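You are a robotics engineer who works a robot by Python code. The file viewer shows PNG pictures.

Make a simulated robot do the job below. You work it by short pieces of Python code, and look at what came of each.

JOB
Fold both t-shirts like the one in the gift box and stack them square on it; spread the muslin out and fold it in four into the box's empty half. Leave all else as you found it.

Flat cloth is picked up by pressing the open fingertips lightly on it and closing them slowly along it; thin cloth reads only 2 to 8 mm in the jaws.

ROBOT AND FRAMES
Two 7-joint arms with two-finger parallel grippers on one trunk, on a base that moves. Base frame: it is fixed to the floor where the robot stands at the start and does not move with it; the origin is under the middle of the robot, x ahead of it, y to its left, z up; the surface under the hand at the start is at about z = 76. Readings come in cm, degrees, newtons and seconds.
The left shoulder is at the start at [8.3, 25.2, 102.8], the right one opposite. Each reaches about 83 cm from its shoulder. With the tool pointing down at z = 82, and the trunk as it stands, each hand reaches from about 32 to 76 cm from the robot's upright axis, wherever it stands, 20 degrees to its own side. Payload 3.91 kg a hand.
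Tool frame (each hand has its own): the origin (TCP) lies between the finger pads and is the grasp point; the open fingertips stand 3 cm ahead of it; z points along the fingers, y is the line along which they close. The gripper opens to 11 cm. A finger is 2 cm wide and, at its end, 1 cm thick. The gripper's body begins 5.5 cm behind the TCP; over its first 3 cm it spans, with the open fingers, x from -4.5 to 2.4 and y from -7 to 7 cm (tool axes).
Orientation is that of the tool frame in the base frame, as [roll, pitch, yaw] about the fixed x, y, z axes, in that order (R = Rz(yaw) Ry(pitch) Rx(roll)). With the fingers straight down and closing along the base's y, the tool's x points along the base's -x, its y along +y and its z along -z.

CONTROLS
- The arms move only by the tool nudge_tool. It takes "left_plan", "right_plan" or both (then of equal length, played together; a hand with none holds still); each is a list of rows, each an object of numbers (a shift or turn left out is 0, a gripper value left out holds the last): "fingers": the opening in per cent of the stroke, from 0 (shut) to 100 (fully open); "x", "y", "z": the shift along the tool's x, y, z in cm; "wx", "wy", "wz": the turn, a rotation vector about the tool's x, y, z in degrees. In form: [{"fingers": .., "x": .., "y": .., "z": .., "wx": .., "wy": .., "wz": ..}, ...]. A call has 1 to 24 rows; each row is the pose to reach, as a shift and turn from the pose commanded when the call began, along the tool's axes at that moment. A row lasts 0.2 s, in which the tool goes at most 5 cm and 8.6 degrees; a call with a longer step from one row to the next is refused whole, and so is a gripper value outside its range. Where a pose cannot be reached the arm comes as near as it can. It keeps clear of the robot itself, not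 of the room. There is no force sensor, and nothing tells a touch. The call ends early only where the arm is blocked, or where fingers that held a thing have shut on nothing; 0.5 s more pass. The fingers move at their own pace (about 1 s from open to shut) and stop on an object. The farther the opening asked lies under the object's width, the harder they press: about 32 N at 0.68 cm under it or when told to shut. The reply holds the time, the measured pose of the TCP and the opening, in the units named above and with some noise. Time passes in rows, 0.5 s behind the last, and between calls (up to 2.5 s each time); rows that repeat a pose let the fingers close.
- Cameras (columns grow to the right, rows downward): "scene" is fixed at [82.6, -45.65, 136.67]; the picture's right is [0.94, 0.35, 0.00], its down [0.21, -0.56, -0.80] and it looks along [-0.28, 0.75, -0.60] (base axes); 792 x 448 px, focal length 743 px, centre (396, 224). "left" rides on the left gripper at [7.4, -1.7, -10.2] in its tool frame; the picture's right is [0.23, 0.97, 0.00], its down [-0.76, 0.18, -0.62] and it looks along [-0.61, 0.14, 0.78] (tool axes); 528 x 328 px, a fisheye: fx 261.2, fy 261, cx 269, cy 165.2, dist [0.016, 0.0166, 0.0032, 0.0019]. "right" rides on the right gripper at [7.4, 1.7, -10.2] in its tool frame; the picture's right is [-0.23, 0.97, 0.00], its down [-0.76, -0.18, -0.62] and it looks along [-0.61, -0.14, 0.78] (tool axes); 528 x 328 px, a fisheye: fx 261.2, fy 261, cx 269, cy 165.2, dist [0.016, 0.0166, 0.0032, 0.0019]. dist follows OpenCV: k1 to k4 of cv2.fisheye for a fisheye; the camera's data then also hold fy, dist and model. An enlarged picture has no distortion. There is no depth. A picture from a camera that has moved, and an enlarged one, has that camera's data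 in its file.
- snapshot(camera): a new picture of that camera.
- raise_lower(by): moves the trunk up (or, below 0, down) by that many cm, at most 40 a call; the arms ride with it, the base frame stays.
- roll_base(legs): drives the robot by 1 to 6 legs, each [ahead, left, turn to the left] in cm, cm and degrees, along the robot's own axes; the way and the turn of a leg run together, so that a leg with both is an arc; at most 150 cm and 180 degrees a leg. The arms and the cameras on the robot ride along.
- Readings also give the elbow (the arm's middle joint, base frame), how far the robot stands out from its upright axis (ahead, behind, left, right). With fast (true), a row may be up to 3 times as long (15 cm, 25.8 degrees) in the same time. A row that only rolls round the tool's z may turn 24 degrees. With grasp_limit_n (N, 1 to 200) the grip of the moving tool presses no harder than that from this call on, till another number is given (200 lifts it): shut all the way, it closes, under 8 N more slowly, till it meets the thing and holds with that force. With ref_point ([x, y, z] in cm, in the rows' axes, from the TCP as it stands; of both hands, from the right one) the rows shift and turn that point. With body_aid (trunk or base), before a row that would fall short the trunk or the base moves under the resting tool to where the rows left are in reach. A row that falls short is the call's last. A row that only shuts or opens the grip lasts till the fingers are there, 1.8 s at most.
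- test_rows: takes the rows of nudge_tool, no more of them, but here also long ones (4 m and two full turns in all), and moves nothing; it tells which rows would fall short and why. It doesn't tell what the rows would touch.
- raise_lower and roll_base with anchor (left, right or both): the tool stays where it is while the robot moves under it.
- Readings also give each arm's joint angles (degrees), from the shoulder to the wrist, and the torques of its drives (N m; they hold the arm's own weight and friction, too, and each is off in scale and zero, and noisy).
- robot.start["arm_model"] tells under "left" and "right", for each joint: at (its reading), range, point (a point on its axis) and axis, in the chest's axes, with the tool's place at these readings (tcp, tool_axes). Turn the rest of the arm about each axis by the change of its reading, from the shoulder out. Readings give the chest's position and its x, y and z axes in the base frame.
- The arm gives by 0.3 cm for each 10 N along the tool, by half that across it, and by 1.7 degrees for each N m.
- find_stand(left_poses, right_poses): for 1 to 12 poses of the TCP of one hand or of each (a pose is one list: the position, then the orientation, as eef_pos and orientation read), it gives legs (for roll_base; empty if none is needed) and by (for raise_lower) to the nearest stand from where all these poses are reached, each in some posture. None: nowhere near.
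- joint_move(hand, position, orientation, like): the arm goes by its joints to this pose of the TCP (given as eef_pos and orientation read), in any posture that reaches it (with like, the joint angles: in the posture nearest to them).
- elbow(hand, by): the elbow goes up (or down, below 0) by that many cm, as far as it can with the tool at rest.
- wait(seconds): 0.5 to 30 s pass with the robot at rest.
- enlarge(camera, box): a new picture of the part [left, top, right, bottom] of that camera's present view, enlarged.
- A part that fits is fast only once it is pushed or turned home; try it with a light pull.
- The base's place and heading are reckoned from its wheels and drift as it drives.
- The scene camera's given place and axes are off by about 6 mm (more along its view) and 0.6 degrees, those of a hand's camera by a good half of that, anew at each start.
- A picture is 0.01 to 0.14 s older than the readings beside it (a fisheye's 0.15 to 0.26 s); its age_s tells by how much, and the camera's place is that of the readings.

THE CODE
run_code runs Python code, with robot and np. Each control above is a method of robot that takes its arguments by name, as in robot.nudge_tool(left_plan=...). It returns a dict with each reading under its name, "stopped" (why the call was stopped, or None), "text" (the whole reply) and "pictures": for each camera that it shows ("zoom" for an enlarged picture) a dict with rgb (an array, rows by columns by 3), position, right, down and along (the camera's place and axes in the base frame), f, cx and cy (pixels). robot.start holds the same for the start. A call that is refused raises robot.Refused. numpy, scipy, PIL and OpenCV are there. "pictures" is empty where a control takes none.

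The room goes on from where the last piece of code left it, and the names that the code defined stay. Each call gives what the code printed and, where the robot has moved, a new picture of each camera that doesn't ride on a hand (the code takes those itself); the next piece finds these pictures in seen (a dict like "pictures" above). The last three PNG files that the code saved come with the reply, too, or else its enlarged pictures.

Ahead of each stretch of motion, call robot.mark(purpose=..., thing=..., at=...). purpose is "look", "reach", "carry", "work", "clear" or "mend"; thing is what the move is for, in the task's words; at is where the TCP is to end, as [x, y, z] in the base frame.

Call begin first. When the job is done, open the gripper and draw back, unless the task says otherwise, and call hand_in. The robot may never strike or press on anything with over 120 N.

Request:
begin()

```text
The code runs in /workdir/runs/start0.
time_s: 0.0
left_eef_pos: [46.49, 31.07, 92.37]
left_orientation: [-179.9, 0.3, 179.9]
left_grip_width: 10.99
left_joint angles: [-6.4, 125.6, 43.4, 114.9, 112.8, -76.4, 46.4]
left_joint torques: [13.25, 6.77, 6.29, -2.36, 0.19, -0.26, -0.07]
left_elbow: [23.6, 51.09, 117.28]
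right_eef_pos: [46.84, -11.6, 102.67]
right_orientation: [-179.8, -0.5, -179.9]
right_grip_width: 10.99
right_joint angles: [150.0, 30.6, -89.7, 101.4, -65.0, 98.8, -107.3]
right_joint torques: [16.91, -0.56, 7.78, -3.39, 0.02, -0.03, 0.02]
right_elbow: [35.4, -39.6, 115.91]
trunk travel left (down, up): [-28.8, 22.6]
robot x, y, heading: [0.32, 0.12, -0.2]
stands out: [52.0, 32.0, 59.0, 46.0]
chest position: [6.61, -0.01, 103.87]
chest axes: [[0.8267, 0.0, -0.5626], [0.0, 1.0, 0.0], [0.5626, 0.0, 0.8267]]
at 0 s; pictures: scene
```

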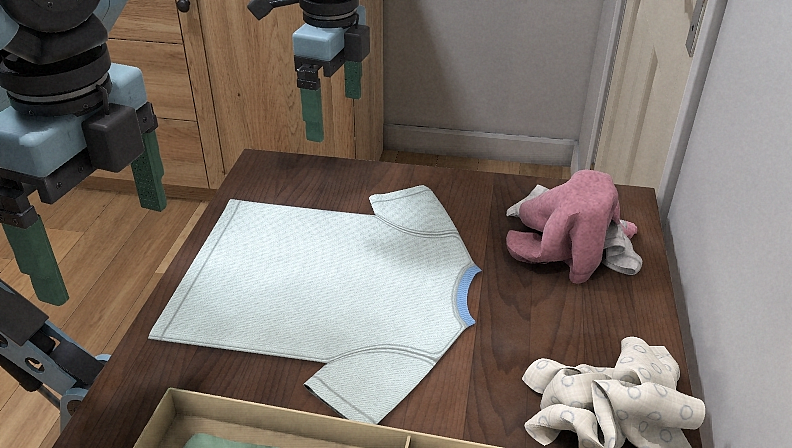

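```python
from PIL import Image
import cv2
print(robot.start.keys())
print(robot.start['text'] if 'text' in robot.start else '')
print(robot.start['arm_model'])
def save(p,name,scale=1):
    im=Image.fromarray(p['rgb'])
    if scale!=1: im=im.resize((int(im.width*scale),int(im.height*scale)),Image.LANCZOS)
    im.save(name)
P0={}
for c in ['scene','left','right']:
    r=robot.snapshot(camera=c); P0[c]=r['pictures'][c]
    print(c,{k:v for k,v in P0[c].items() if k!='rgb'})
    save(P0[c],c+'.png',2)
```

```text
dict_keys(['stopped', 'text', 'time_s', 'left_eef_pos', 'left_orientation', 'left_grip_width', 'left_joint angles', 'left_joint torques', 'left_elbow', 'right_eef_pos', 'right_orientation', 'right_grip_width', 'right_joint angles', 'right_joint torques', 'right_elbow', 'trunk travel left (down, up)', 'robot x, y, heading', 'stands out', 'chest position', 'chest axes', 'pictures', 'arm_model'])
time_s: 0.0
left_eef_pos: [46.49, 31.07, 92.37]
left_orientation: [-179.9, 0.3, 179.9]
left_grip_width: 10.99
left_joint angles: [-6.4, 125.6, 43.4, 114.9, 112.8, -76.4, 46.4]
left_joint torques: [13.25, 6.77, 6.29, -2.36, 0.19, -0.26, -0.07]
left_elbow: [23.6, 51.09, 117.28]
right_eef_pos: [46.84, -11.6, 102.67]
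right_orientation: [-179.8, -0.5, -179.9]
right_grip_width: 10.99
right_joint angles: [150.0, 30.6, -89.7, 101.4, -65.0, 98.8, -107.3]
right_joint torques: [16.91, -0.56, 7.78, -3.39, 0.02, -0.03, 0.02]
right_elbow: [35.4, -39.6, 115.91]
trunk travel left (down, up): [-28.8, 22.6]
robot x, y, heading: [0.32, 0.12, -0.2]
stands out: [52.0, 32.0, 59.0, 46.0]
chest position: [6.61, -0.01, 103.87]
chest axes: [[0.8267, 0.0, -0.5626], [0.0, 1.0, 0.0], [0.5626, 0.0, 0.8267]]
{'left': {'at': [-6.44, 125.56, 43.44, 114.94, 112.83, -76.4, 46.37], 'range': [[-66.0, 170.0], [-23.0, 147.0], [-147.0, 147.0], [2.0, 144.0], [-164.0, 164.0], [-115.0, 115.0], [-172.0, 172.0]], 'point': [[2.0, 18.2, 0.0], [2.0, 25.2, 0.0], [2.65, 33.32, 5.77], [6.52, 51.07, 20.65], [14.41, 45.85, 24.66], [28.7, 31.11, 28.56], [31.81, 31.09, 24.02]], 'axis': [[0.0, -1.0, 0.0], [0.9937, 0.0, -0.1122], [-0.0653, -0.8135, -0.5779], [0.617, 0.4222, -0.6641], [-0.6836, 0.7056, -0.1865], [-0.5987, -0.6883, -0.4096], [-0.5664, 0.0022, 0.8241]], 'slides': [False, False, False, False, False, False, False], 'tcp': [39.46, 31.06, 12.9], 'tool_axes': [[-0.8241, 0.0022, -0.5664], [0.0031, 1.0, -0.0006], [0.5664, -0.0022, -0.8241]]}, 'right': {'at': [150.0, 30.58, -89.71, 101.36, -64.97, 98.83, -107.3], 'range': [[-66.0, 170.0], [-23.0, 147.0], [-147.0, 147.0], [2.0, 144.0], [-164.0, 164.0], [-115.0, 115.0], [-172.0, 172.0]], 'point': [[2.0, -18.2, 0.0], [2.0, -25.2, 0.0], [6.3, -30.28, 7.44], [17.08, -39.55, 26.14], [20.07, -31.25, 31.42], [23.41, -11.53, 37.43], [26.47, -11.55, 32.85]], 'axis': [[0.0, -1.0, 0.0], [0.866, 0.0, -0.5], [0.4304, -0.5087, 0.7456], [-0.8673, -0.0043, 0.4978], [0.1603, 0.9443, 0.2875], [-0.7939, 0.2964, -0.5309], [0.5549, -0.0034, -0.8319]], 'slides': [False, False, False, False, False, False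, False], 'tcp': [33.96, -11.59, 21.62], 'tool_axes': [[-0.8319, -0.0011, -0.5549], [0.001, 1.0, -0.0034], [0.5549, -0.0034, -0.8319]]}}
scene {'position': array([ 82.6 , -45.65, 136.67]), 'right': array([0.936 , 0.3519, 0.    ]), 'down': array([ 0.2113, -0.562 , -0.7997]), 'along': array([-0.2814,  0.7486, -0.6004]), 'f': 743.1, 'cx': 396.0, 'cy': 224.0, 'age_s': 0.026}
left {'position': array([ 39.12,  29.4 , 102.39]), 'right': array([-0.2252,  0.9744, -0.0024]), 'down': array([0.7598, 0.1772, 0.6256]), 'along': array([ 0.61  ,  0.1391, -0.7801]), 'f': 261.2, 'cx': 269.0, 'cy': 165.2, 'fy': 261.0, 'dist': array([0.016 , 0.0166, 0.0032, 0.0019]), 'model': 'fisheye', 'age_s': 0.183}
right {'position': array([ 39.62,  -9.87, 113.02]), 'right': array([ 0.226 ,  0.9741, -0.005 ]), 'down': array([ 0.7682, -0.1751,  0.6159]), 'along': array([ 0.599 , -0.143 , -0.7878]), 'f': 261.2, 'cx': 269.0, 'cy': 165.2, 'fy': 261.0, 'dist': array([0.016 , 0.0166, 0.0032, 0.0019]), 'model': 'fisheye', 'age_s': 0.178}
at 0 s; pictures: scene.png, left.png, right.png
```

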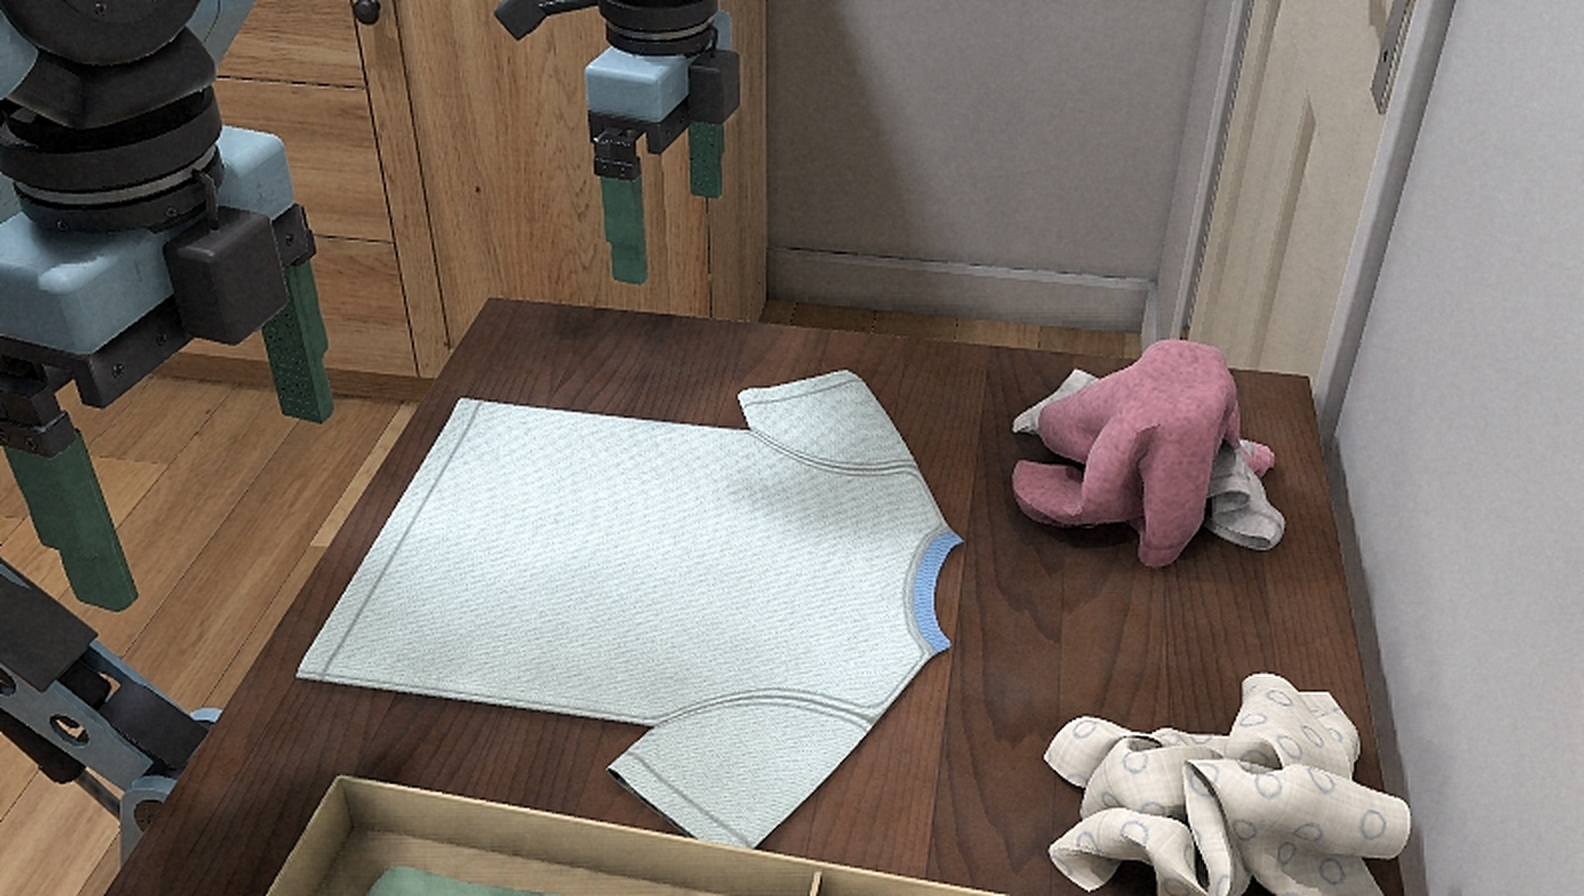

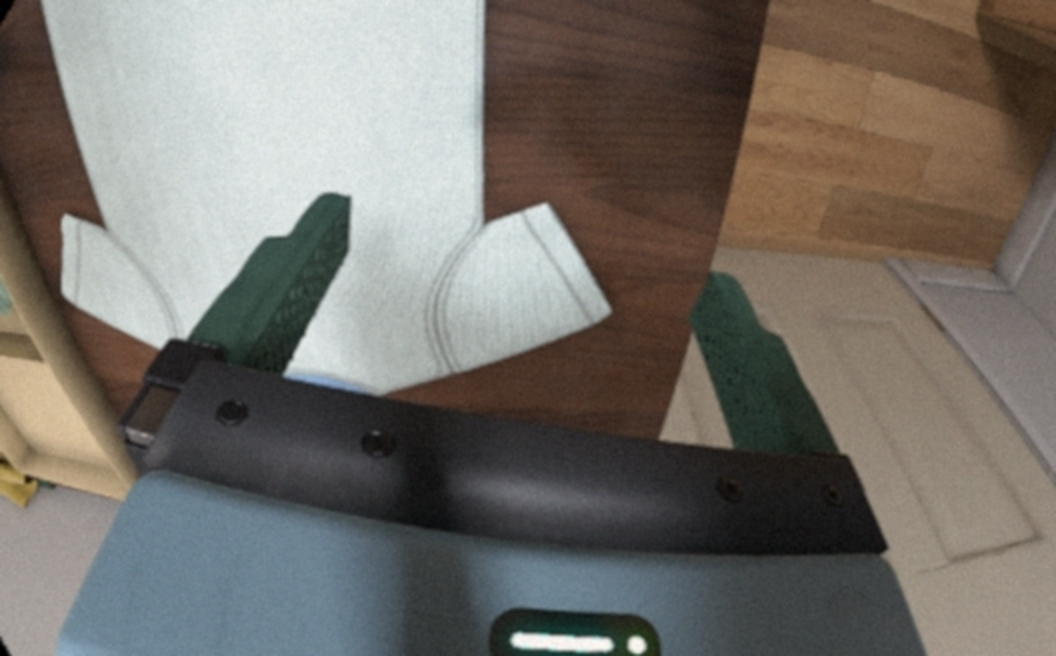

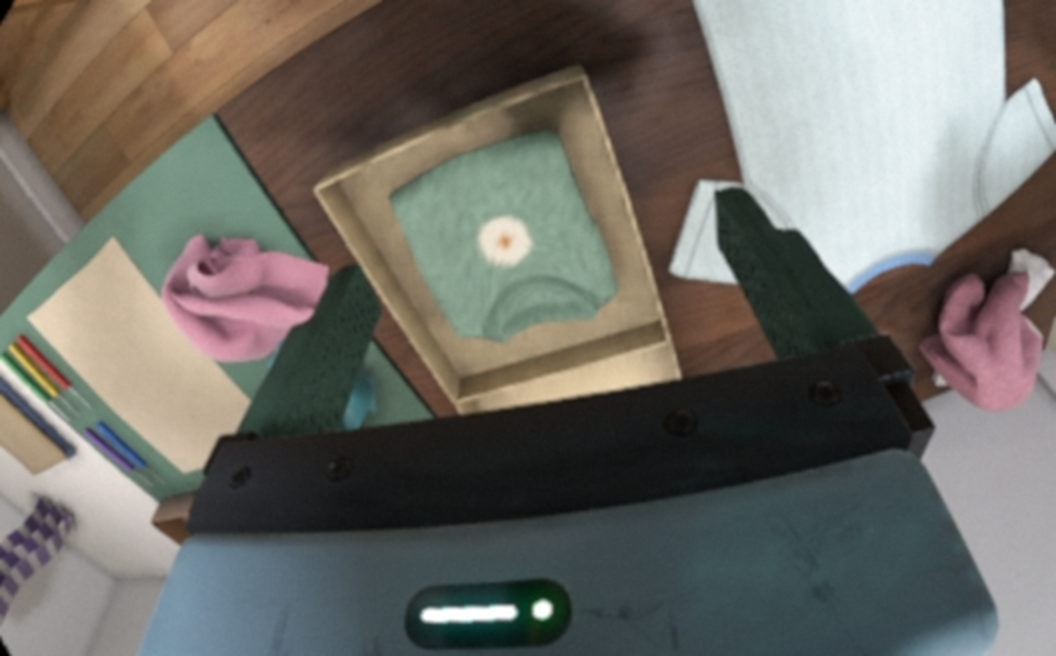

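```python
def proj(p,X):
    X=np.asarray(X,float); d=X-p['position']
    x=d@p['right']; y=d@p['down']; z=d@p['along']
    if p.get('model')=='fisheye':
        r=np.hypot(x,y); th=np.arctan2(r,z); k=p['dist']
        td=th*(1+k[0]*th**2+k[1]*th**4+k[2]*th**6+k[3]*th**8)
        s=td/np.maximum(r,1e-9)
        return np.stack([p['cx']+p['f']*x*s,p['cy']+p['fy']*y*s],-1)
    z=np.where(z>1e-3,z,1e-3)
    return np.stack([p['cx']+p['f']*x/z,p['cy']+p['f']*y/z],-1)
def ray(p,u,v):
    if p.get('model')=='fisheye':
        a=(u-p['cx'])/p['f']; b=(v-p['cy'])/p['fy']; td=np.hypot(a,b); th=td; k=p['dist']
        for _ in range(30): th=td/(1+k[0]*th**2+k[1]*th**4+k[2]*th**6+k[3]*th**8)
        s=np.sin(th)/max(td,1e-9)
        d=a*s*p['right']+b*s*p['down']+np.cos(th)*p['along']
    else:
        d=(u-p['cx'])/p['f']*p['right']+(v-p['cy'])/p['f']*p['down']+p['along']
    return d/np.linalg.norm(d)
def onz(p,u,v,z=76):
    d=ray(p,u,v); t=(z-p['position'][2])/d[2]; return p['position']+t*d
def tri(obs):
    A=np.zeros((3,3));b=np.zeros(3)
    for p,u,v in obs:
        d=ray(p,u,v);M=np.eye(3)-np.outer(d,d);A+=M;b+=M@p['position']
    X=np.linalg.solve(A,b)
    return X,[np.linalg.norm(np.cross(X-p['position'],ray(p,u,v))) for p,u,v in obs]
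def ortho(p,xr=(20,105),yr=(-70,60),z=76,s=10,name=None,grid=10):
    # picture up = +x, picture left = +y
    xs=np.arange(xr[1],xr[0],-1/s); ys=np.arange(yr[1],yr[0],-1/s)
    X=np.stack(list(np.meshgrid(xs,ys,indexing='ij'))+[np.full((len(xs),len(ys)),z)],-1)
    uv=proj(p,X).astype(np.float32)
    im=cv2.remap(p['rgb'],uv[...,0],uv[...,1],cv2.INTER_CUBIC)
    im=np.ascontiguousarray(im)
    if grid:
        ov=im.copy()
        for x in range(int(np.ceil(xr[0]/grid)*grid),int(xr[1])+1,grid):
            r=int(round((xr[1]-x)*s)); cv2.line(ov,(0,r),(im.shape[1],r),(255,255,0),1); cv2.putText(im,str(x),(2,r-2),0,0.45,(255,60,60),1);cv2.putText(ov,str(x),(2,r-2),0,0.45,(255,60,60),1)
        for y in range(int(np.ceil(yr[0]/grid)*grid),int(yr[1])+1,grid):
            c=int(round((yr[1]-y)*s)); cv2.line(ov,(c,0),(c,im.shape[0]),(255,255,0),1); cv2.putText(im,str(y),(c+2,12),0,0.45,(255,60,60),1);cv2.putText(ov,str(y),(c+2,12),0,0.45,(255,60,60),1)
        im=cv2.addWeighted(im,0.65,ov,0.35,0)
    if name: Image.fromarray(im).save(name)
    return im
ortho(P0['scene'],name='o1.png');ortho(P0['left'],name='o2.png');ortho(P0['right'],yr=(-80,50),name='o3.png');
```

```text
at 0 s; pictures: o1.png, o2.png, o3.png
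```

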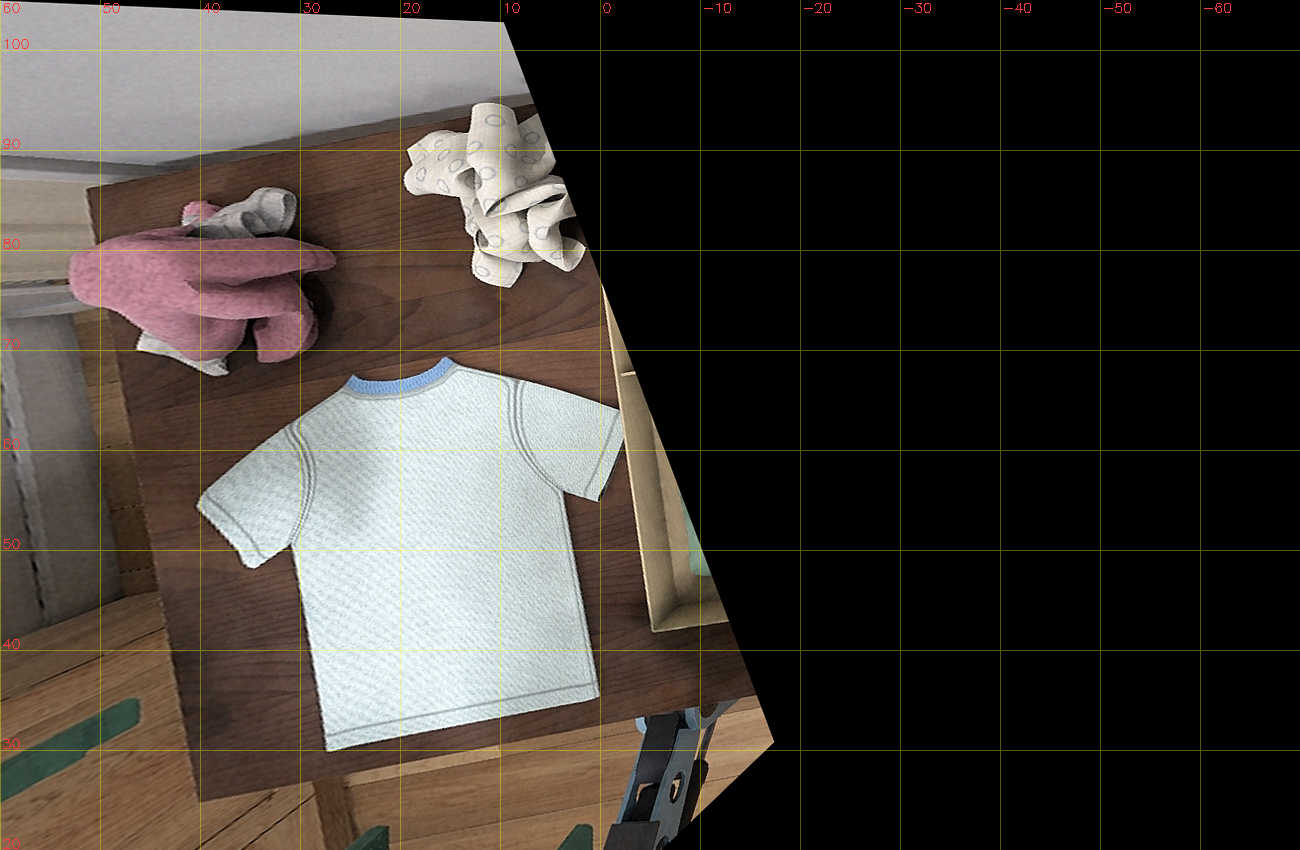

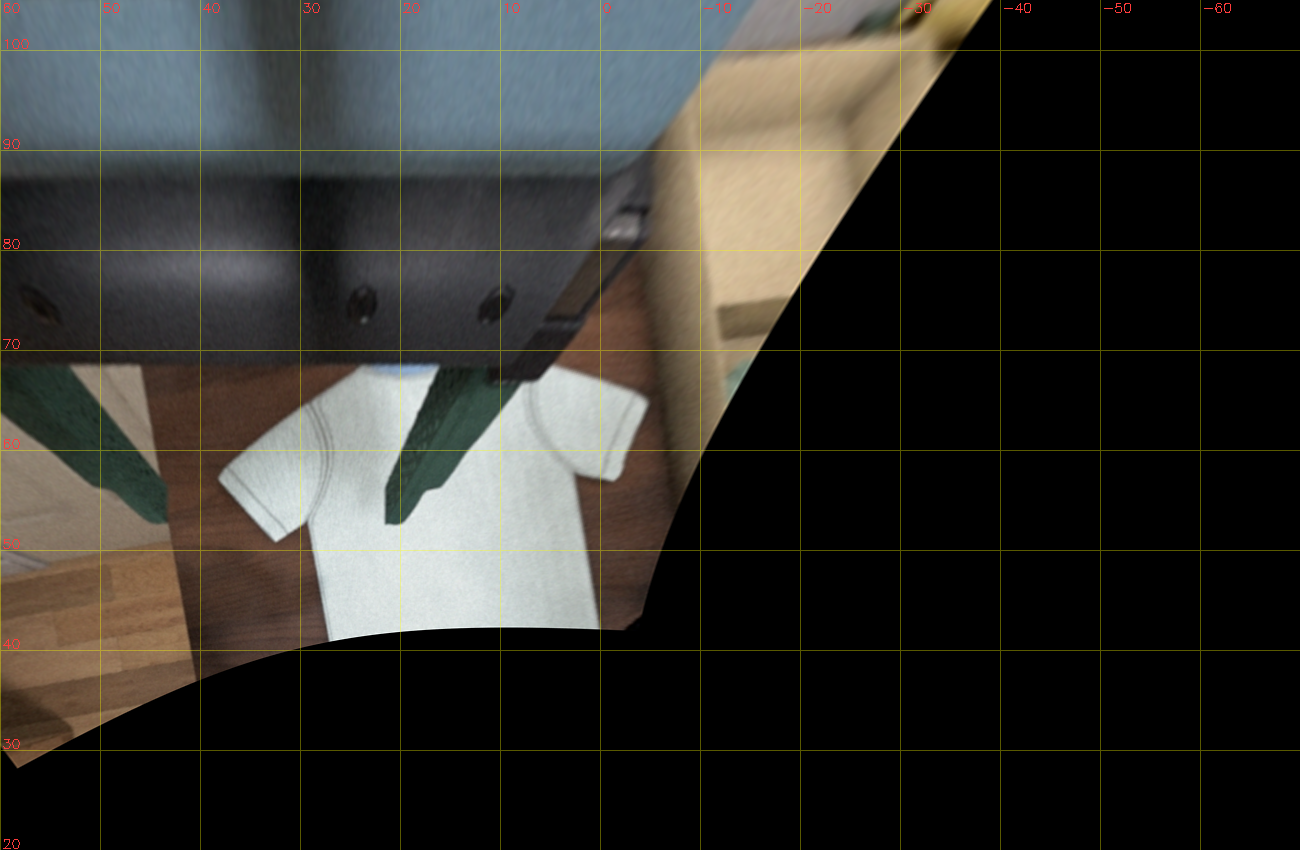

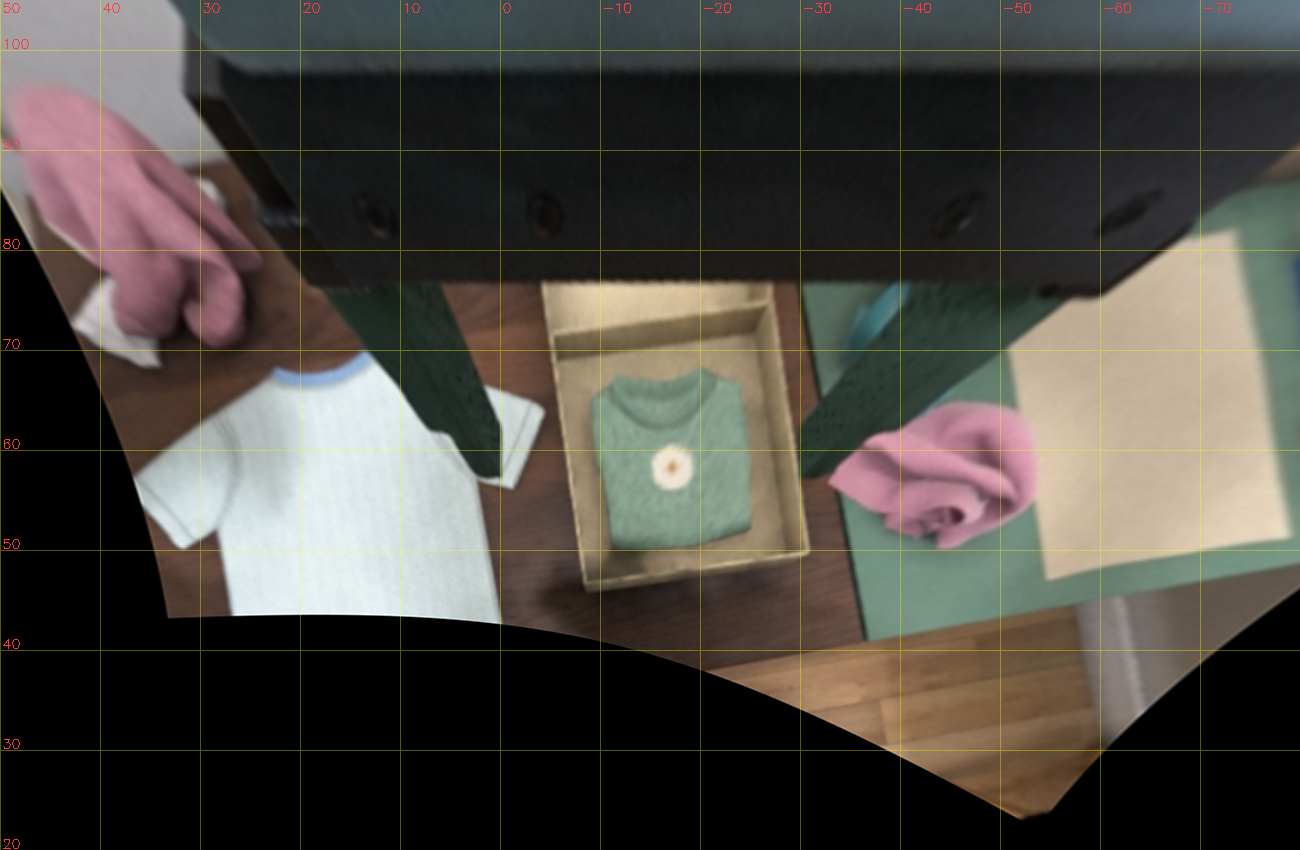

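```python
S,Lc,Rc=P0['scene'],P0['left'],P0['right']
print(tri([(S,849/2,370/2),(Lc,612/2,312/2)]))
print(tri([(S,738/2,390/2),(Lc,547/2,203/2),(Rc,1033/2,78/2)]))
print(tri([(S,750/2,430/2),(Lc,484/2,225/2),(Rc,1006/2,101/2)]))
print(tri([(S,608/2,768/2),(Lc,63/2,213/2),(Rc,700/2,181/2)]))
print(tri([(S,340/2,776/2),(Rc,581/2,67/2)]))
a=robot.enlarge(camera='scene',box=[490,155,660,295]); save(a['pictures']['zoom'],'z1.png')
b=robot.enlarge(camera='right',box=[65,100,185,195]); save(b['pictures']['zoom'],'z2.png')
c=robot.enlarge(camera='right',box=[150,25,350,215]); save(c['pictures']['zoom'],'z3.png')
ZB=c['pictures']['zoom']
print({k:v for k,v in ZB.items() if k!='rgb'},ZB['rgb'].shape)
```

```text
(array([55.70797776, 37.55055301, 78.07903517]), [np.float64(0.10296787027687454), np.float64(0.10296787027689804)])
(array([49.82570858, 31.84500264, 77.50768447]), [np.float64(0.9062226510720721), np.float64(0.6234938427205451), np.float64(1.2424636406434353)])
(array([51.97879069, 28.89967034, 77.01072437]), [np.float64(0.6882464523041402), np.float64(0.6688012456640776), np.float64(0.9459992288686545)])
(array([55.95400289, -0.85863725, 76.99805249]), [np.float64(0.4970527293176767), np.float64(0.5879674841086489), np.float64(0.5020631527063522)])
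(array([45.28373274, -8.62182607, 80.94096132]), [np.float64(0.10999911196030299), np.float64(0.10999911196030902)])
{'position': array([ 39.62,  -9.87, 113.02]), 'right': array([ 0.226 ,  0.9741, -0.005 ]), 'down': array([ 0.7682, -0.1751,  0.6159]), 'along': array([ 0.599 , -0.143 , -0.7878]), 'f': 591.2, 'cx': 319.0, 'cy': 391.0, 'age_s': 0.178} (528, 528, 3)
at 0 s; pictures: z1.png, z2.png, z3.png
```

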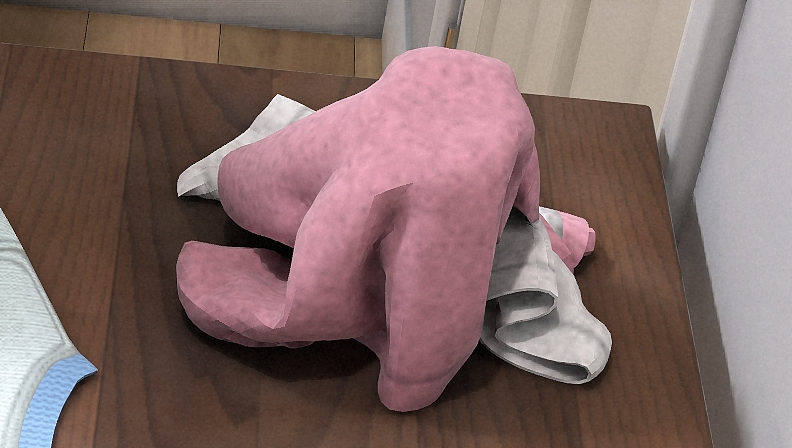

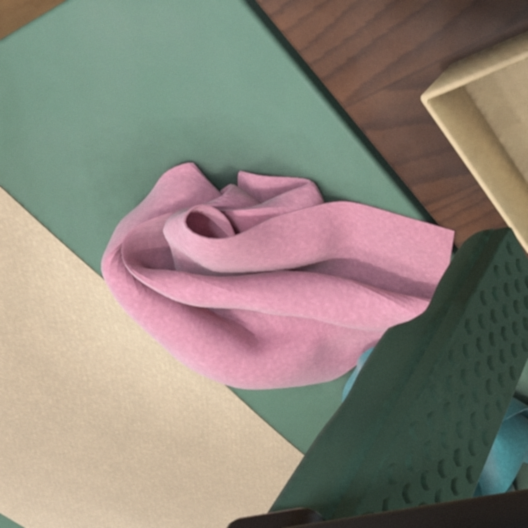

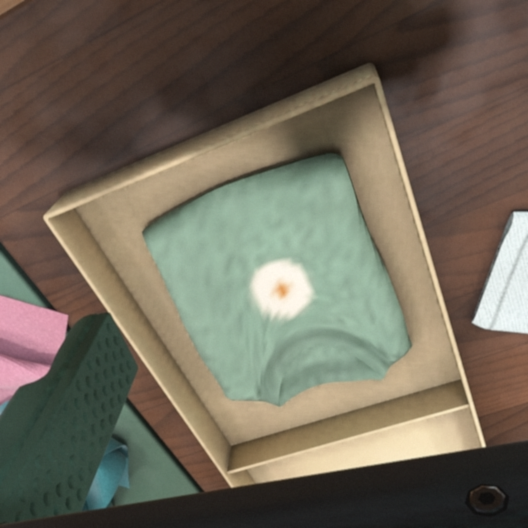

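```python
import time
def zoom(cam,box,name=None):
    p=robot.enlarge(camera=cam,box=[int(v) for v in box])['pictures']['zoom']
    if name: save(p,name)
    return p
z1=zoom('scene',[510,325,720,448],'z1.png')
z2=zoom('right',[440,105,528,215],'z2.png')
z3=zoom('scene',[280,240,500,440],'z3.png')
```

```text
at 0 s; pictures: z1.png, z2.png, z3.png
```

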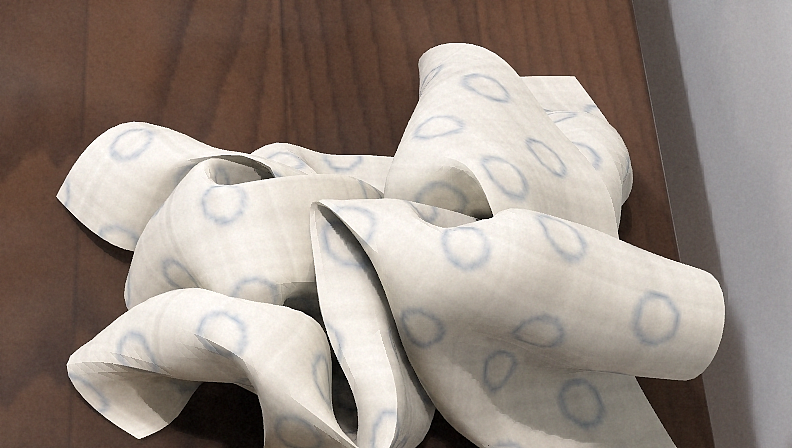

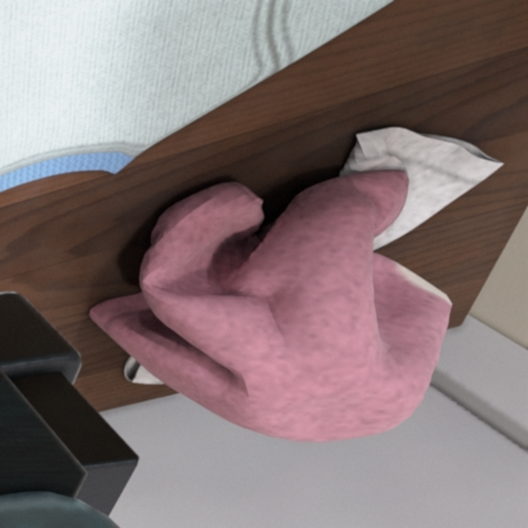

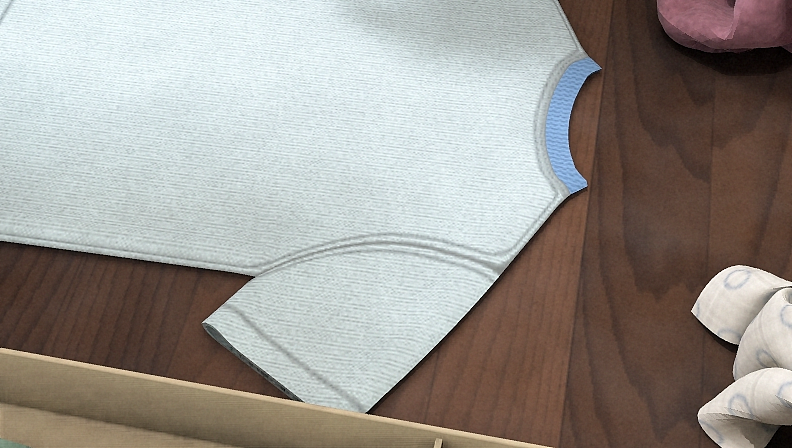

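```python
from scipy.spatial.transform import Rotation as Rot
def RM(o): return Rot.from_euler('xyz',o,degrees=True).as_matrix()
st=robot.start
def tipcorners(pos,ori,w):
    R=RM(ori);out=[]
    for sy in(-1,1):
        out.append([np.array(pos)+R@np.array([sx,sy*(w/2+t),3]) for sx,t in[(-1,0),(1,0),(1,1),(-1,1)]])
    return np.array(out)
def overlay(p,polys,name,scale=1,col=(255,0,0)):
    im=cv2.resize(p['rgb'],None,fx=scale,fy=scale,interpolation=cv2.INTER_CUBIC)
    for P in polys:
        uv=(proj(p,np.array(P))+0.5)*scale-0.5
        cv2.polylines(im,[np.round(uv).astype(np.int32)],True,col,1)
    Image.fromarray(im).save(name)
za=zoom('scene',[270,60,400,150]); overlay(za,tipcorners(st['left_eef_pos'],st['left_orientation'],11),'z1.png')
zb=zoom('scene',[0,170,200,320]); overlay(zb,tipcorners(st['right_eef_pos'],st['right_orientation'],11),'z2.png')
zc=zoom('left',[130,70,410,200]); overlay(zc,tipcorners(st['left_eef_pos'],st['left_orientation'],11),'z3.png',2)
for z in (za,zb,zc): print(z['rgb'].shape,z['f'],z['cx'],z['cy'],z['along'])
```

```text
(448, 792, 3) 3698.9 699.6 816.4 [-0.2814  0.7486 -0.6004]
(448, 792, 3) 2219.3 1182.7 161.3 [-0.2814  0.7486 -0.6004]
(528, 528, 3) 427.0 261.5 322.2 [ 0.61    0.1391 -0.7801]
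at 0 s; pictures: z1.png, z2.png, z3.png
```

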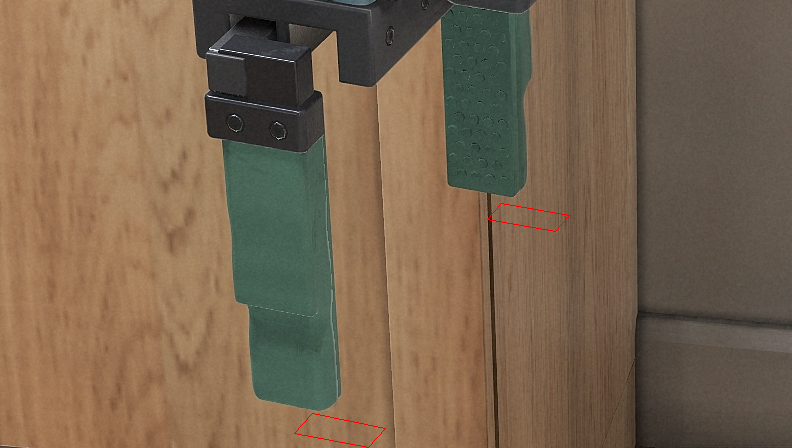

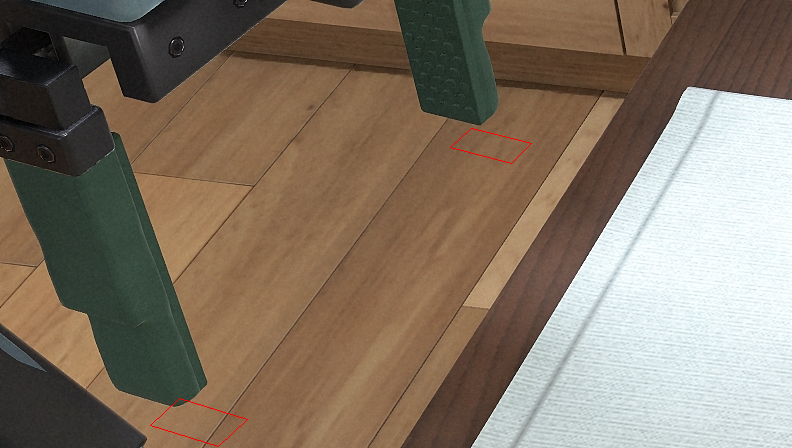

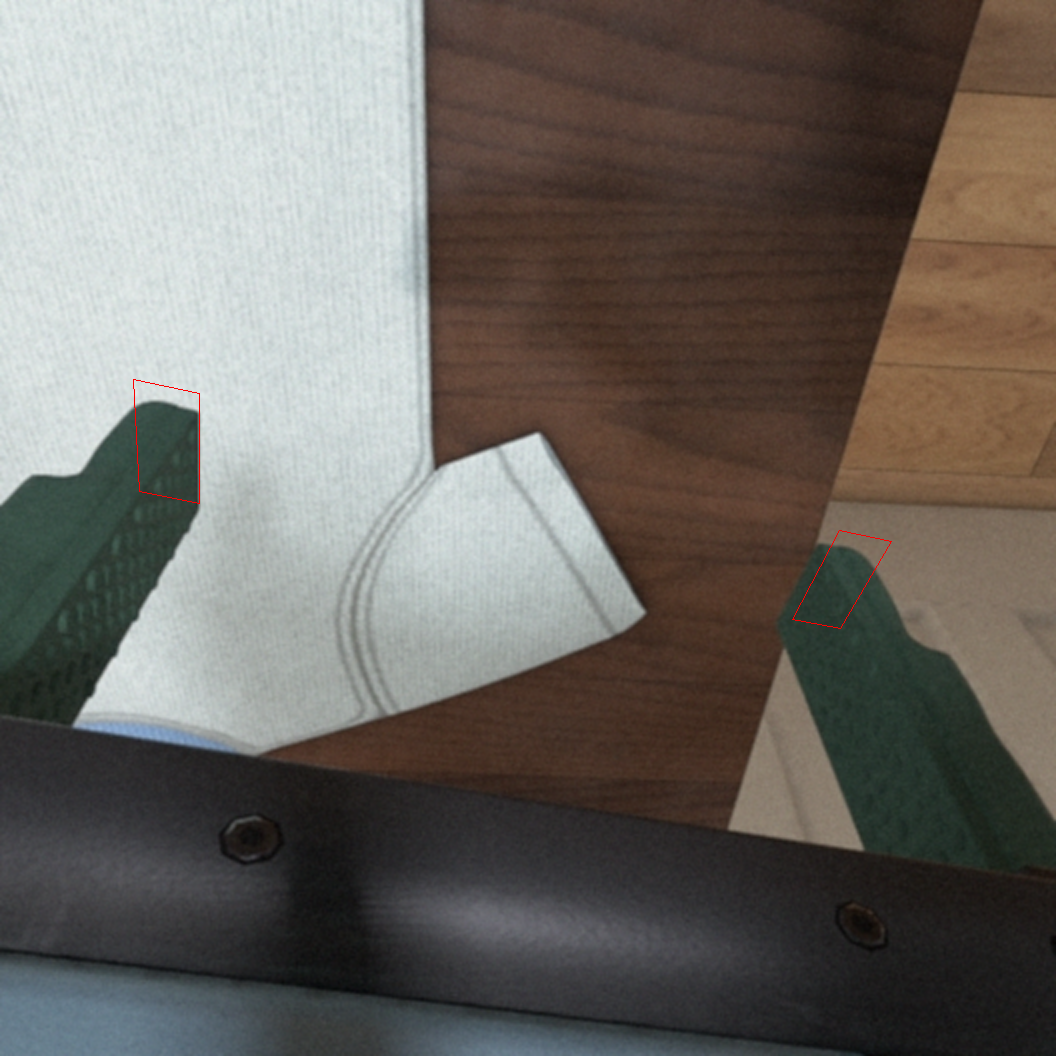

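```python
CAL={'scene':np.zeros(6),'left':np.zeros(6),'right':np.zeros(6)}
def corr(p,cam,c=None):
    c=CAL[cam] if c is None else c
    q=dict(p); A=np.stack([p['right'],p['down'],p['along']],1)
    U,_,Vt=np.linalg.svd(A); A=U@Vt
    q['position']=p['position']+A@c[:3]
    B=A@Rot.from_rotvec(np.radians(c[3:])).as_matrix()
    q['right'],q['down'],q['along']=B.T
    return q
def tiles(cam):
    base=robot.snapshot(camera=cam)['pictures'][cam]
    T=[]
    if cam=='scene':
        for x in (0,264,528):
            for y in (0,149,299):
                T.append(zoom(cam,[max(x-6,0),max(y-4,0),min(x+270,792),min(y+153,448)]))
    else:
        for x in (0,132,264,396):
            for y in (0,120):
                T.append(zoom(cam,[max(x-8,0),max(y-8,0),min(x+140,528),min(y+140,328)]))
    return {'cam':cam,'base':base,'tiles':T}
def sample(V,X,cal=True):
    cam=V['cam']; f=(lambda p:corr(p,cam)) if cal else (lambda p:p)
    uv=proj(f(V['base']),X).astype(np.float32)
    im=cv2.remap(V['base']['rgb'],uv[...,0],uv[...,1],cv2.INTER_CUBIC)
    best=np.zeros(X.shape[:2])
    for t in V['tiles']:
        uv=proj(f(t),X).astype(np.float32); h,w=t['rgb'].shape[:2]
        m=np.minimum(np.minimum(uv[...,0],w-1-uv[...,0]),np.minimum(uv[...,1],h-1-uv[...,1]))
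        uv=np.clip(uv,-10,2000)
        k=m>best
        if k.any():
            a=cv2.remap(t['rgb'],uv[...,0],uv[...,1],cv2.INTER_LINEAR); im[k]=a[k]; best[k]=m[k]
    return im
TH=0.0; ORG=np.zeros(2)
def W(u,v,z):
    c,s=np.cos(np.radians(TH)),np.sin(np.radians(TH))
    return np.stack(np.broadcast_arrays(ORG[0]+c*u-s*v,ORG[1]+s*u+c*v,z),-1).astype(float)
def UV(X):
    X=np.asarray(X,float);c,s=np.cos(np.radians(TH)),np.sin(np.radians(TH));d0=X[...,0]-ORG[0];d1=X[...,1]-ORG[1]
    return np.stack([c*d0+s*d1,-s*d0+c*d1,X[...,2]],-1)
def top(V,ur,vr,z,s=16,name=None,grid=5,marks=(),cal=True,gamma=1):
    us=ur[1]-np.arange(int((ur[1]-ur[0])*s))/s; vs=vr[1]-np.arange(int((vr[1]-vr[0])*s))/s
    U_,V_=np.meshgrid(us,vs,indexing='ij')
    im=np.ascontiguousarray(sample(V,W(U_,V_,z),cal))
    if gamma!=1: im=(255*(im/255.)**gamma).astype(np.uint8)
    if grid:
        ov=im.copy()
        for x in range(int(np.ceil(ur[0]/grid)*grid),int(ur[1])+1,grid):
            r=int(round((ur[1]-x)*s)); cv2.line(ov,(0,r),(im.shape[1],r),(255,200,0),1)
        for y in range(int(np.ceil(vr[0]/grid)*grid),int(vr[1])+1,grid):
            c=int(round((vr[1]-y)*s)); cv2.line(ov,(c,0),(c,im.shape[0]),(255,200,0),1)
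        im=cv2.addWeighted(im,0.7,ov,0.3,0)
        for x in range(int(np.ceil(ur[0]/grid)*grid),int(ur[1])+1,grid):
            cv2.putText(im,str(x),(2,int(round((ur[1]-x)*s))-2),0,0.45,(255,60,60),1)
        for y in range(int(np.ceil(vr[0]/grid)*grid),int(vr[1])+1,grid):
            cv2.putText(im,str(y),(int(round((vr[1]-y)*s))+2,12),0,0.45,(255,60,60),1)
    for m in marks:
        cv2.drawMarker(im,(int(round((vr[1]-m[1])*s)),int(round((ur[1]-m[0])*s))),(255,0,0),cv2.MARKER_CROSS,10,1)
    if name: Image.fromarray(im).save(name)
    return im
t=time.time()
V0={c:tiles(c) for c in ['scene','left','right']}
print(time.time()-t)
for i,c in enumerate(V0): top(V0[c],(25,85),(-15,50),76.5,s=20,name=f'o{i}.png')
```

```text
10.015414953231812
at 0 s; pictures: o0.png, o1.png, o2.png
```

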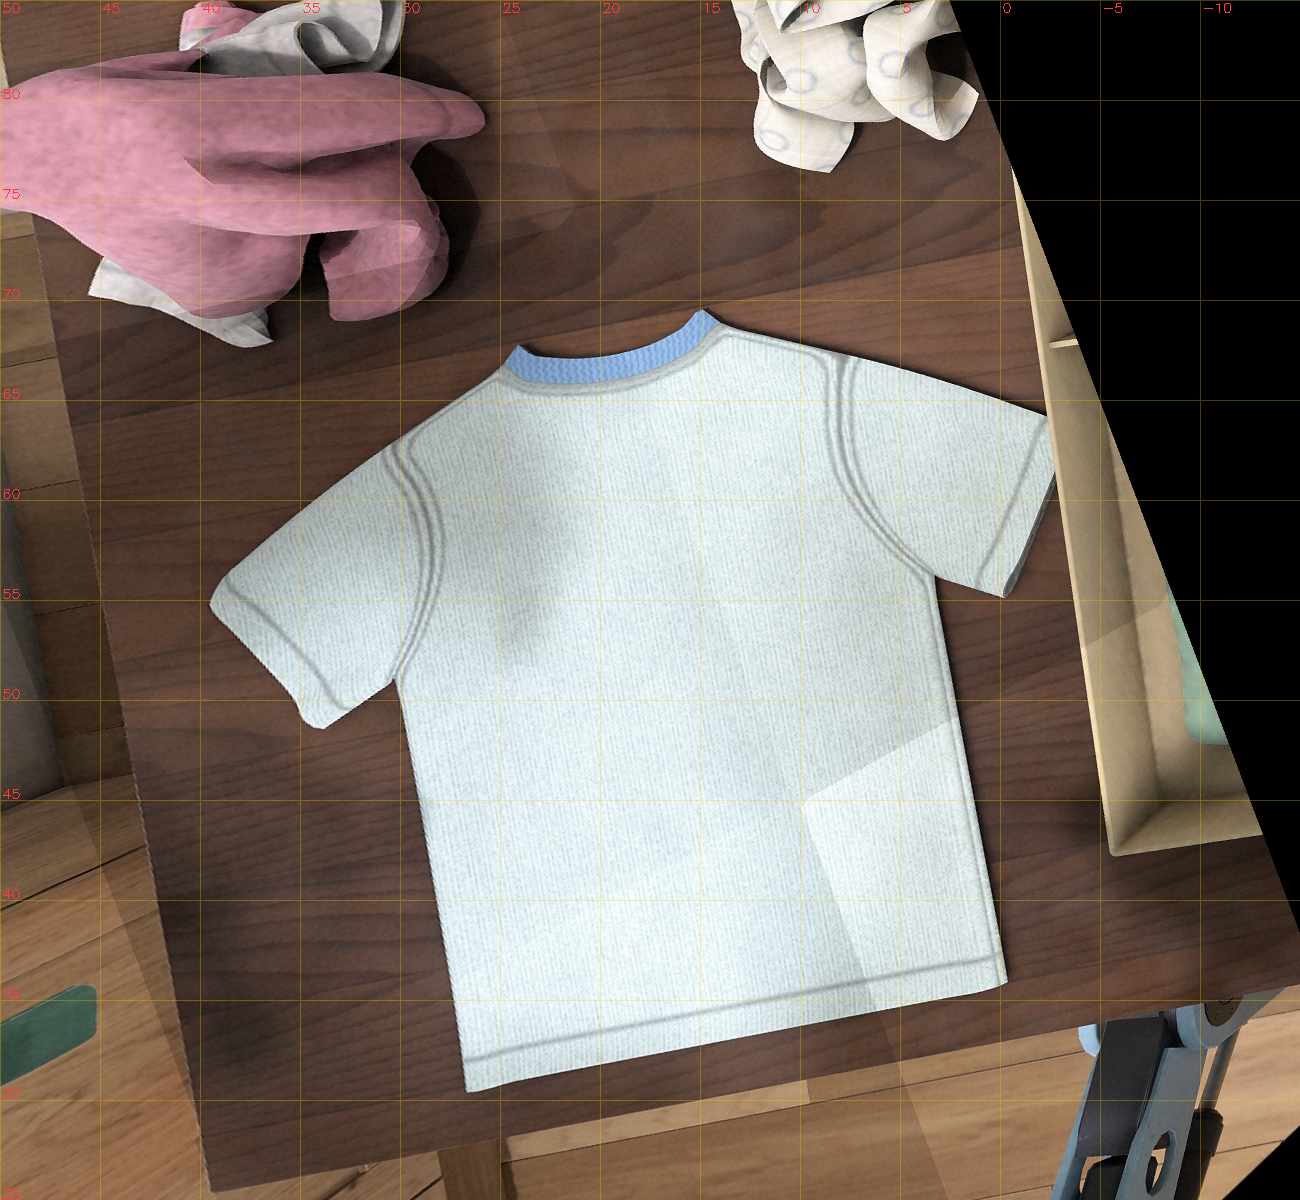

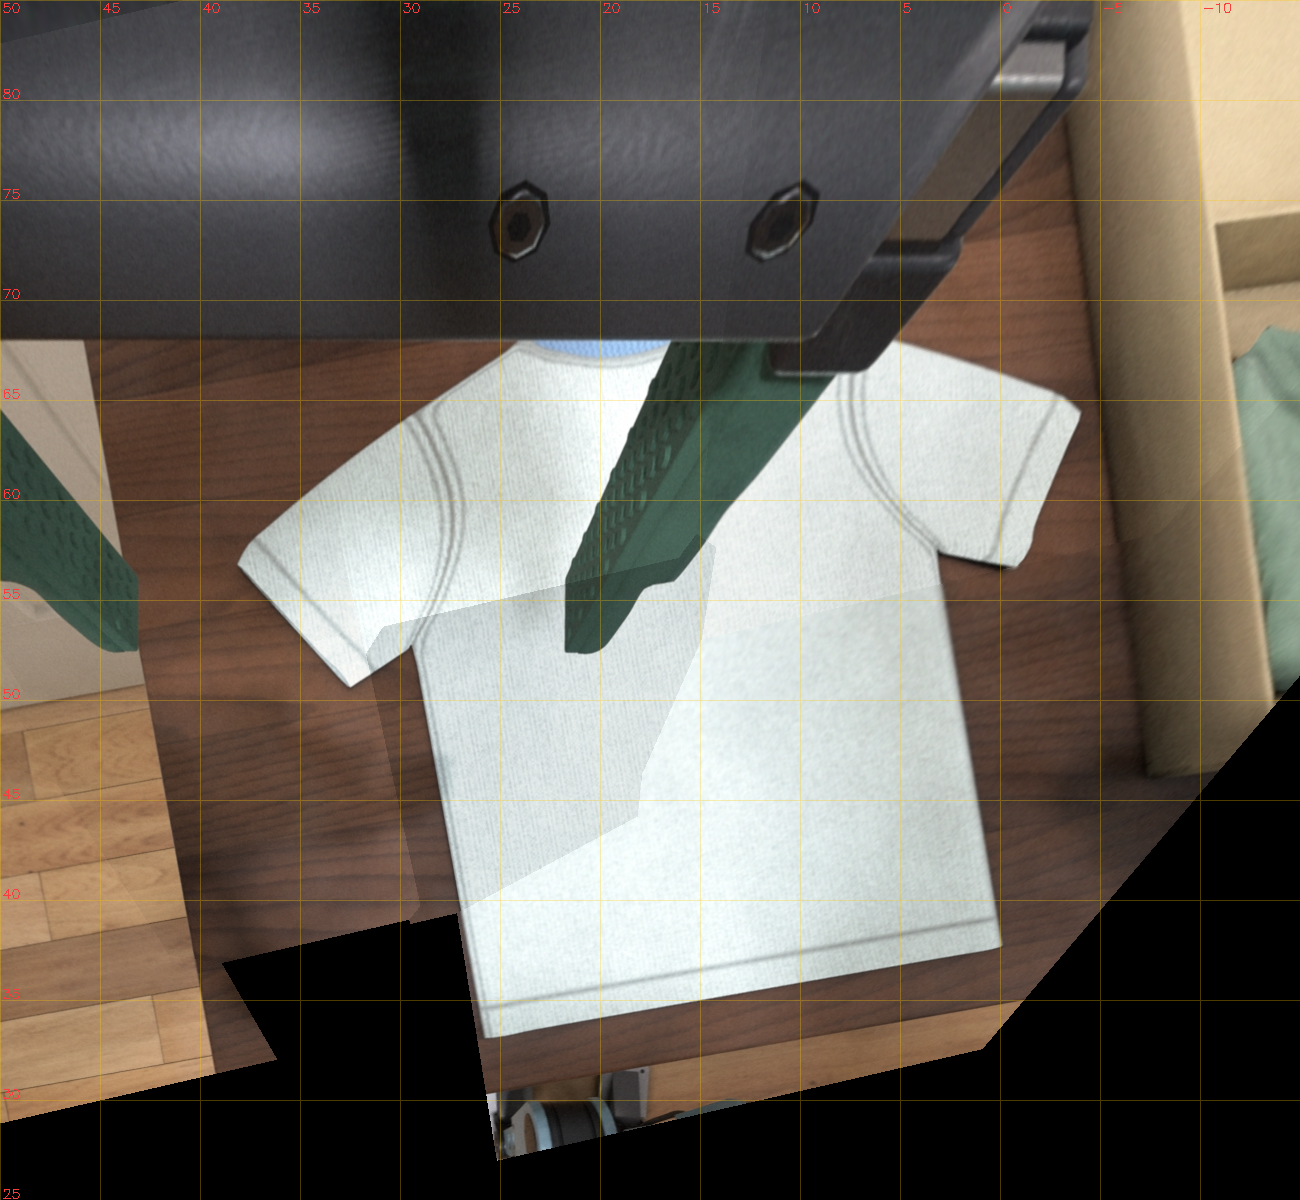

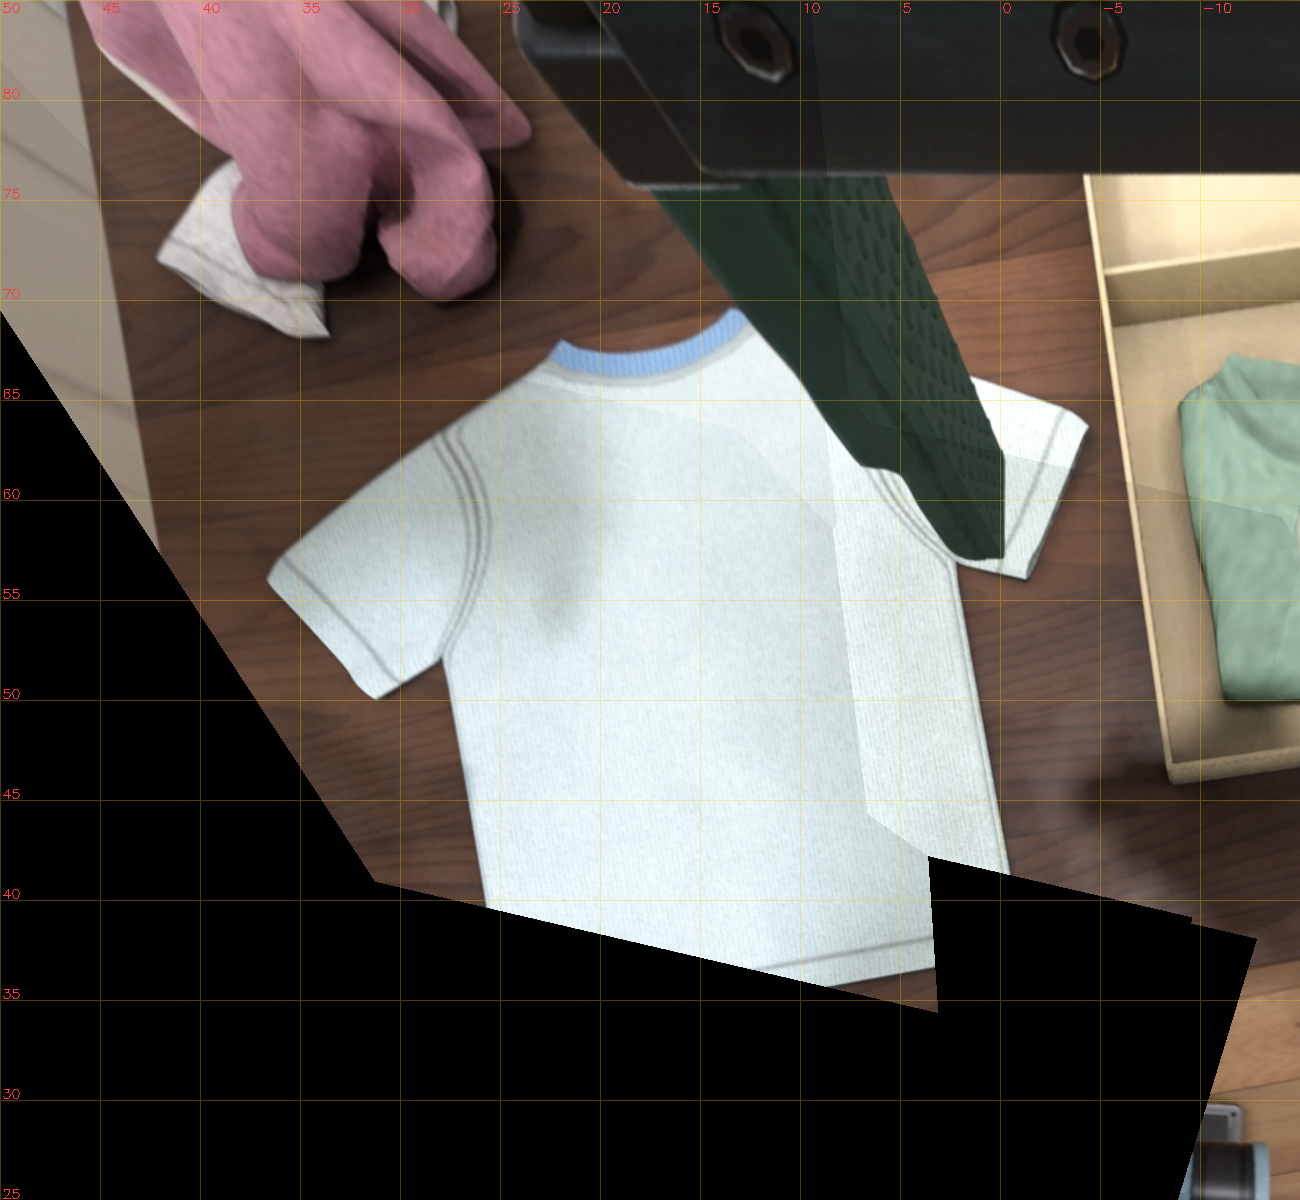

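```python
zr1=zoom('right',[150,115,210,175]); overlay(zr1,tipcorners(st['right_eef_pos'],st['right_orientation'],11),'z1.png',1)
zr2=zoom('right',[335,80,395,140]); overlay(zr2,tipcorners(st['right_eef_pos'],st['right_orientation'],11),'z2.png',1)
top(V0['right'],(35,80),(-45,0),78,s=24,name='o2.png');
```

```text
at 0 s; pictures: z1.png, z2.png, o2.png
```

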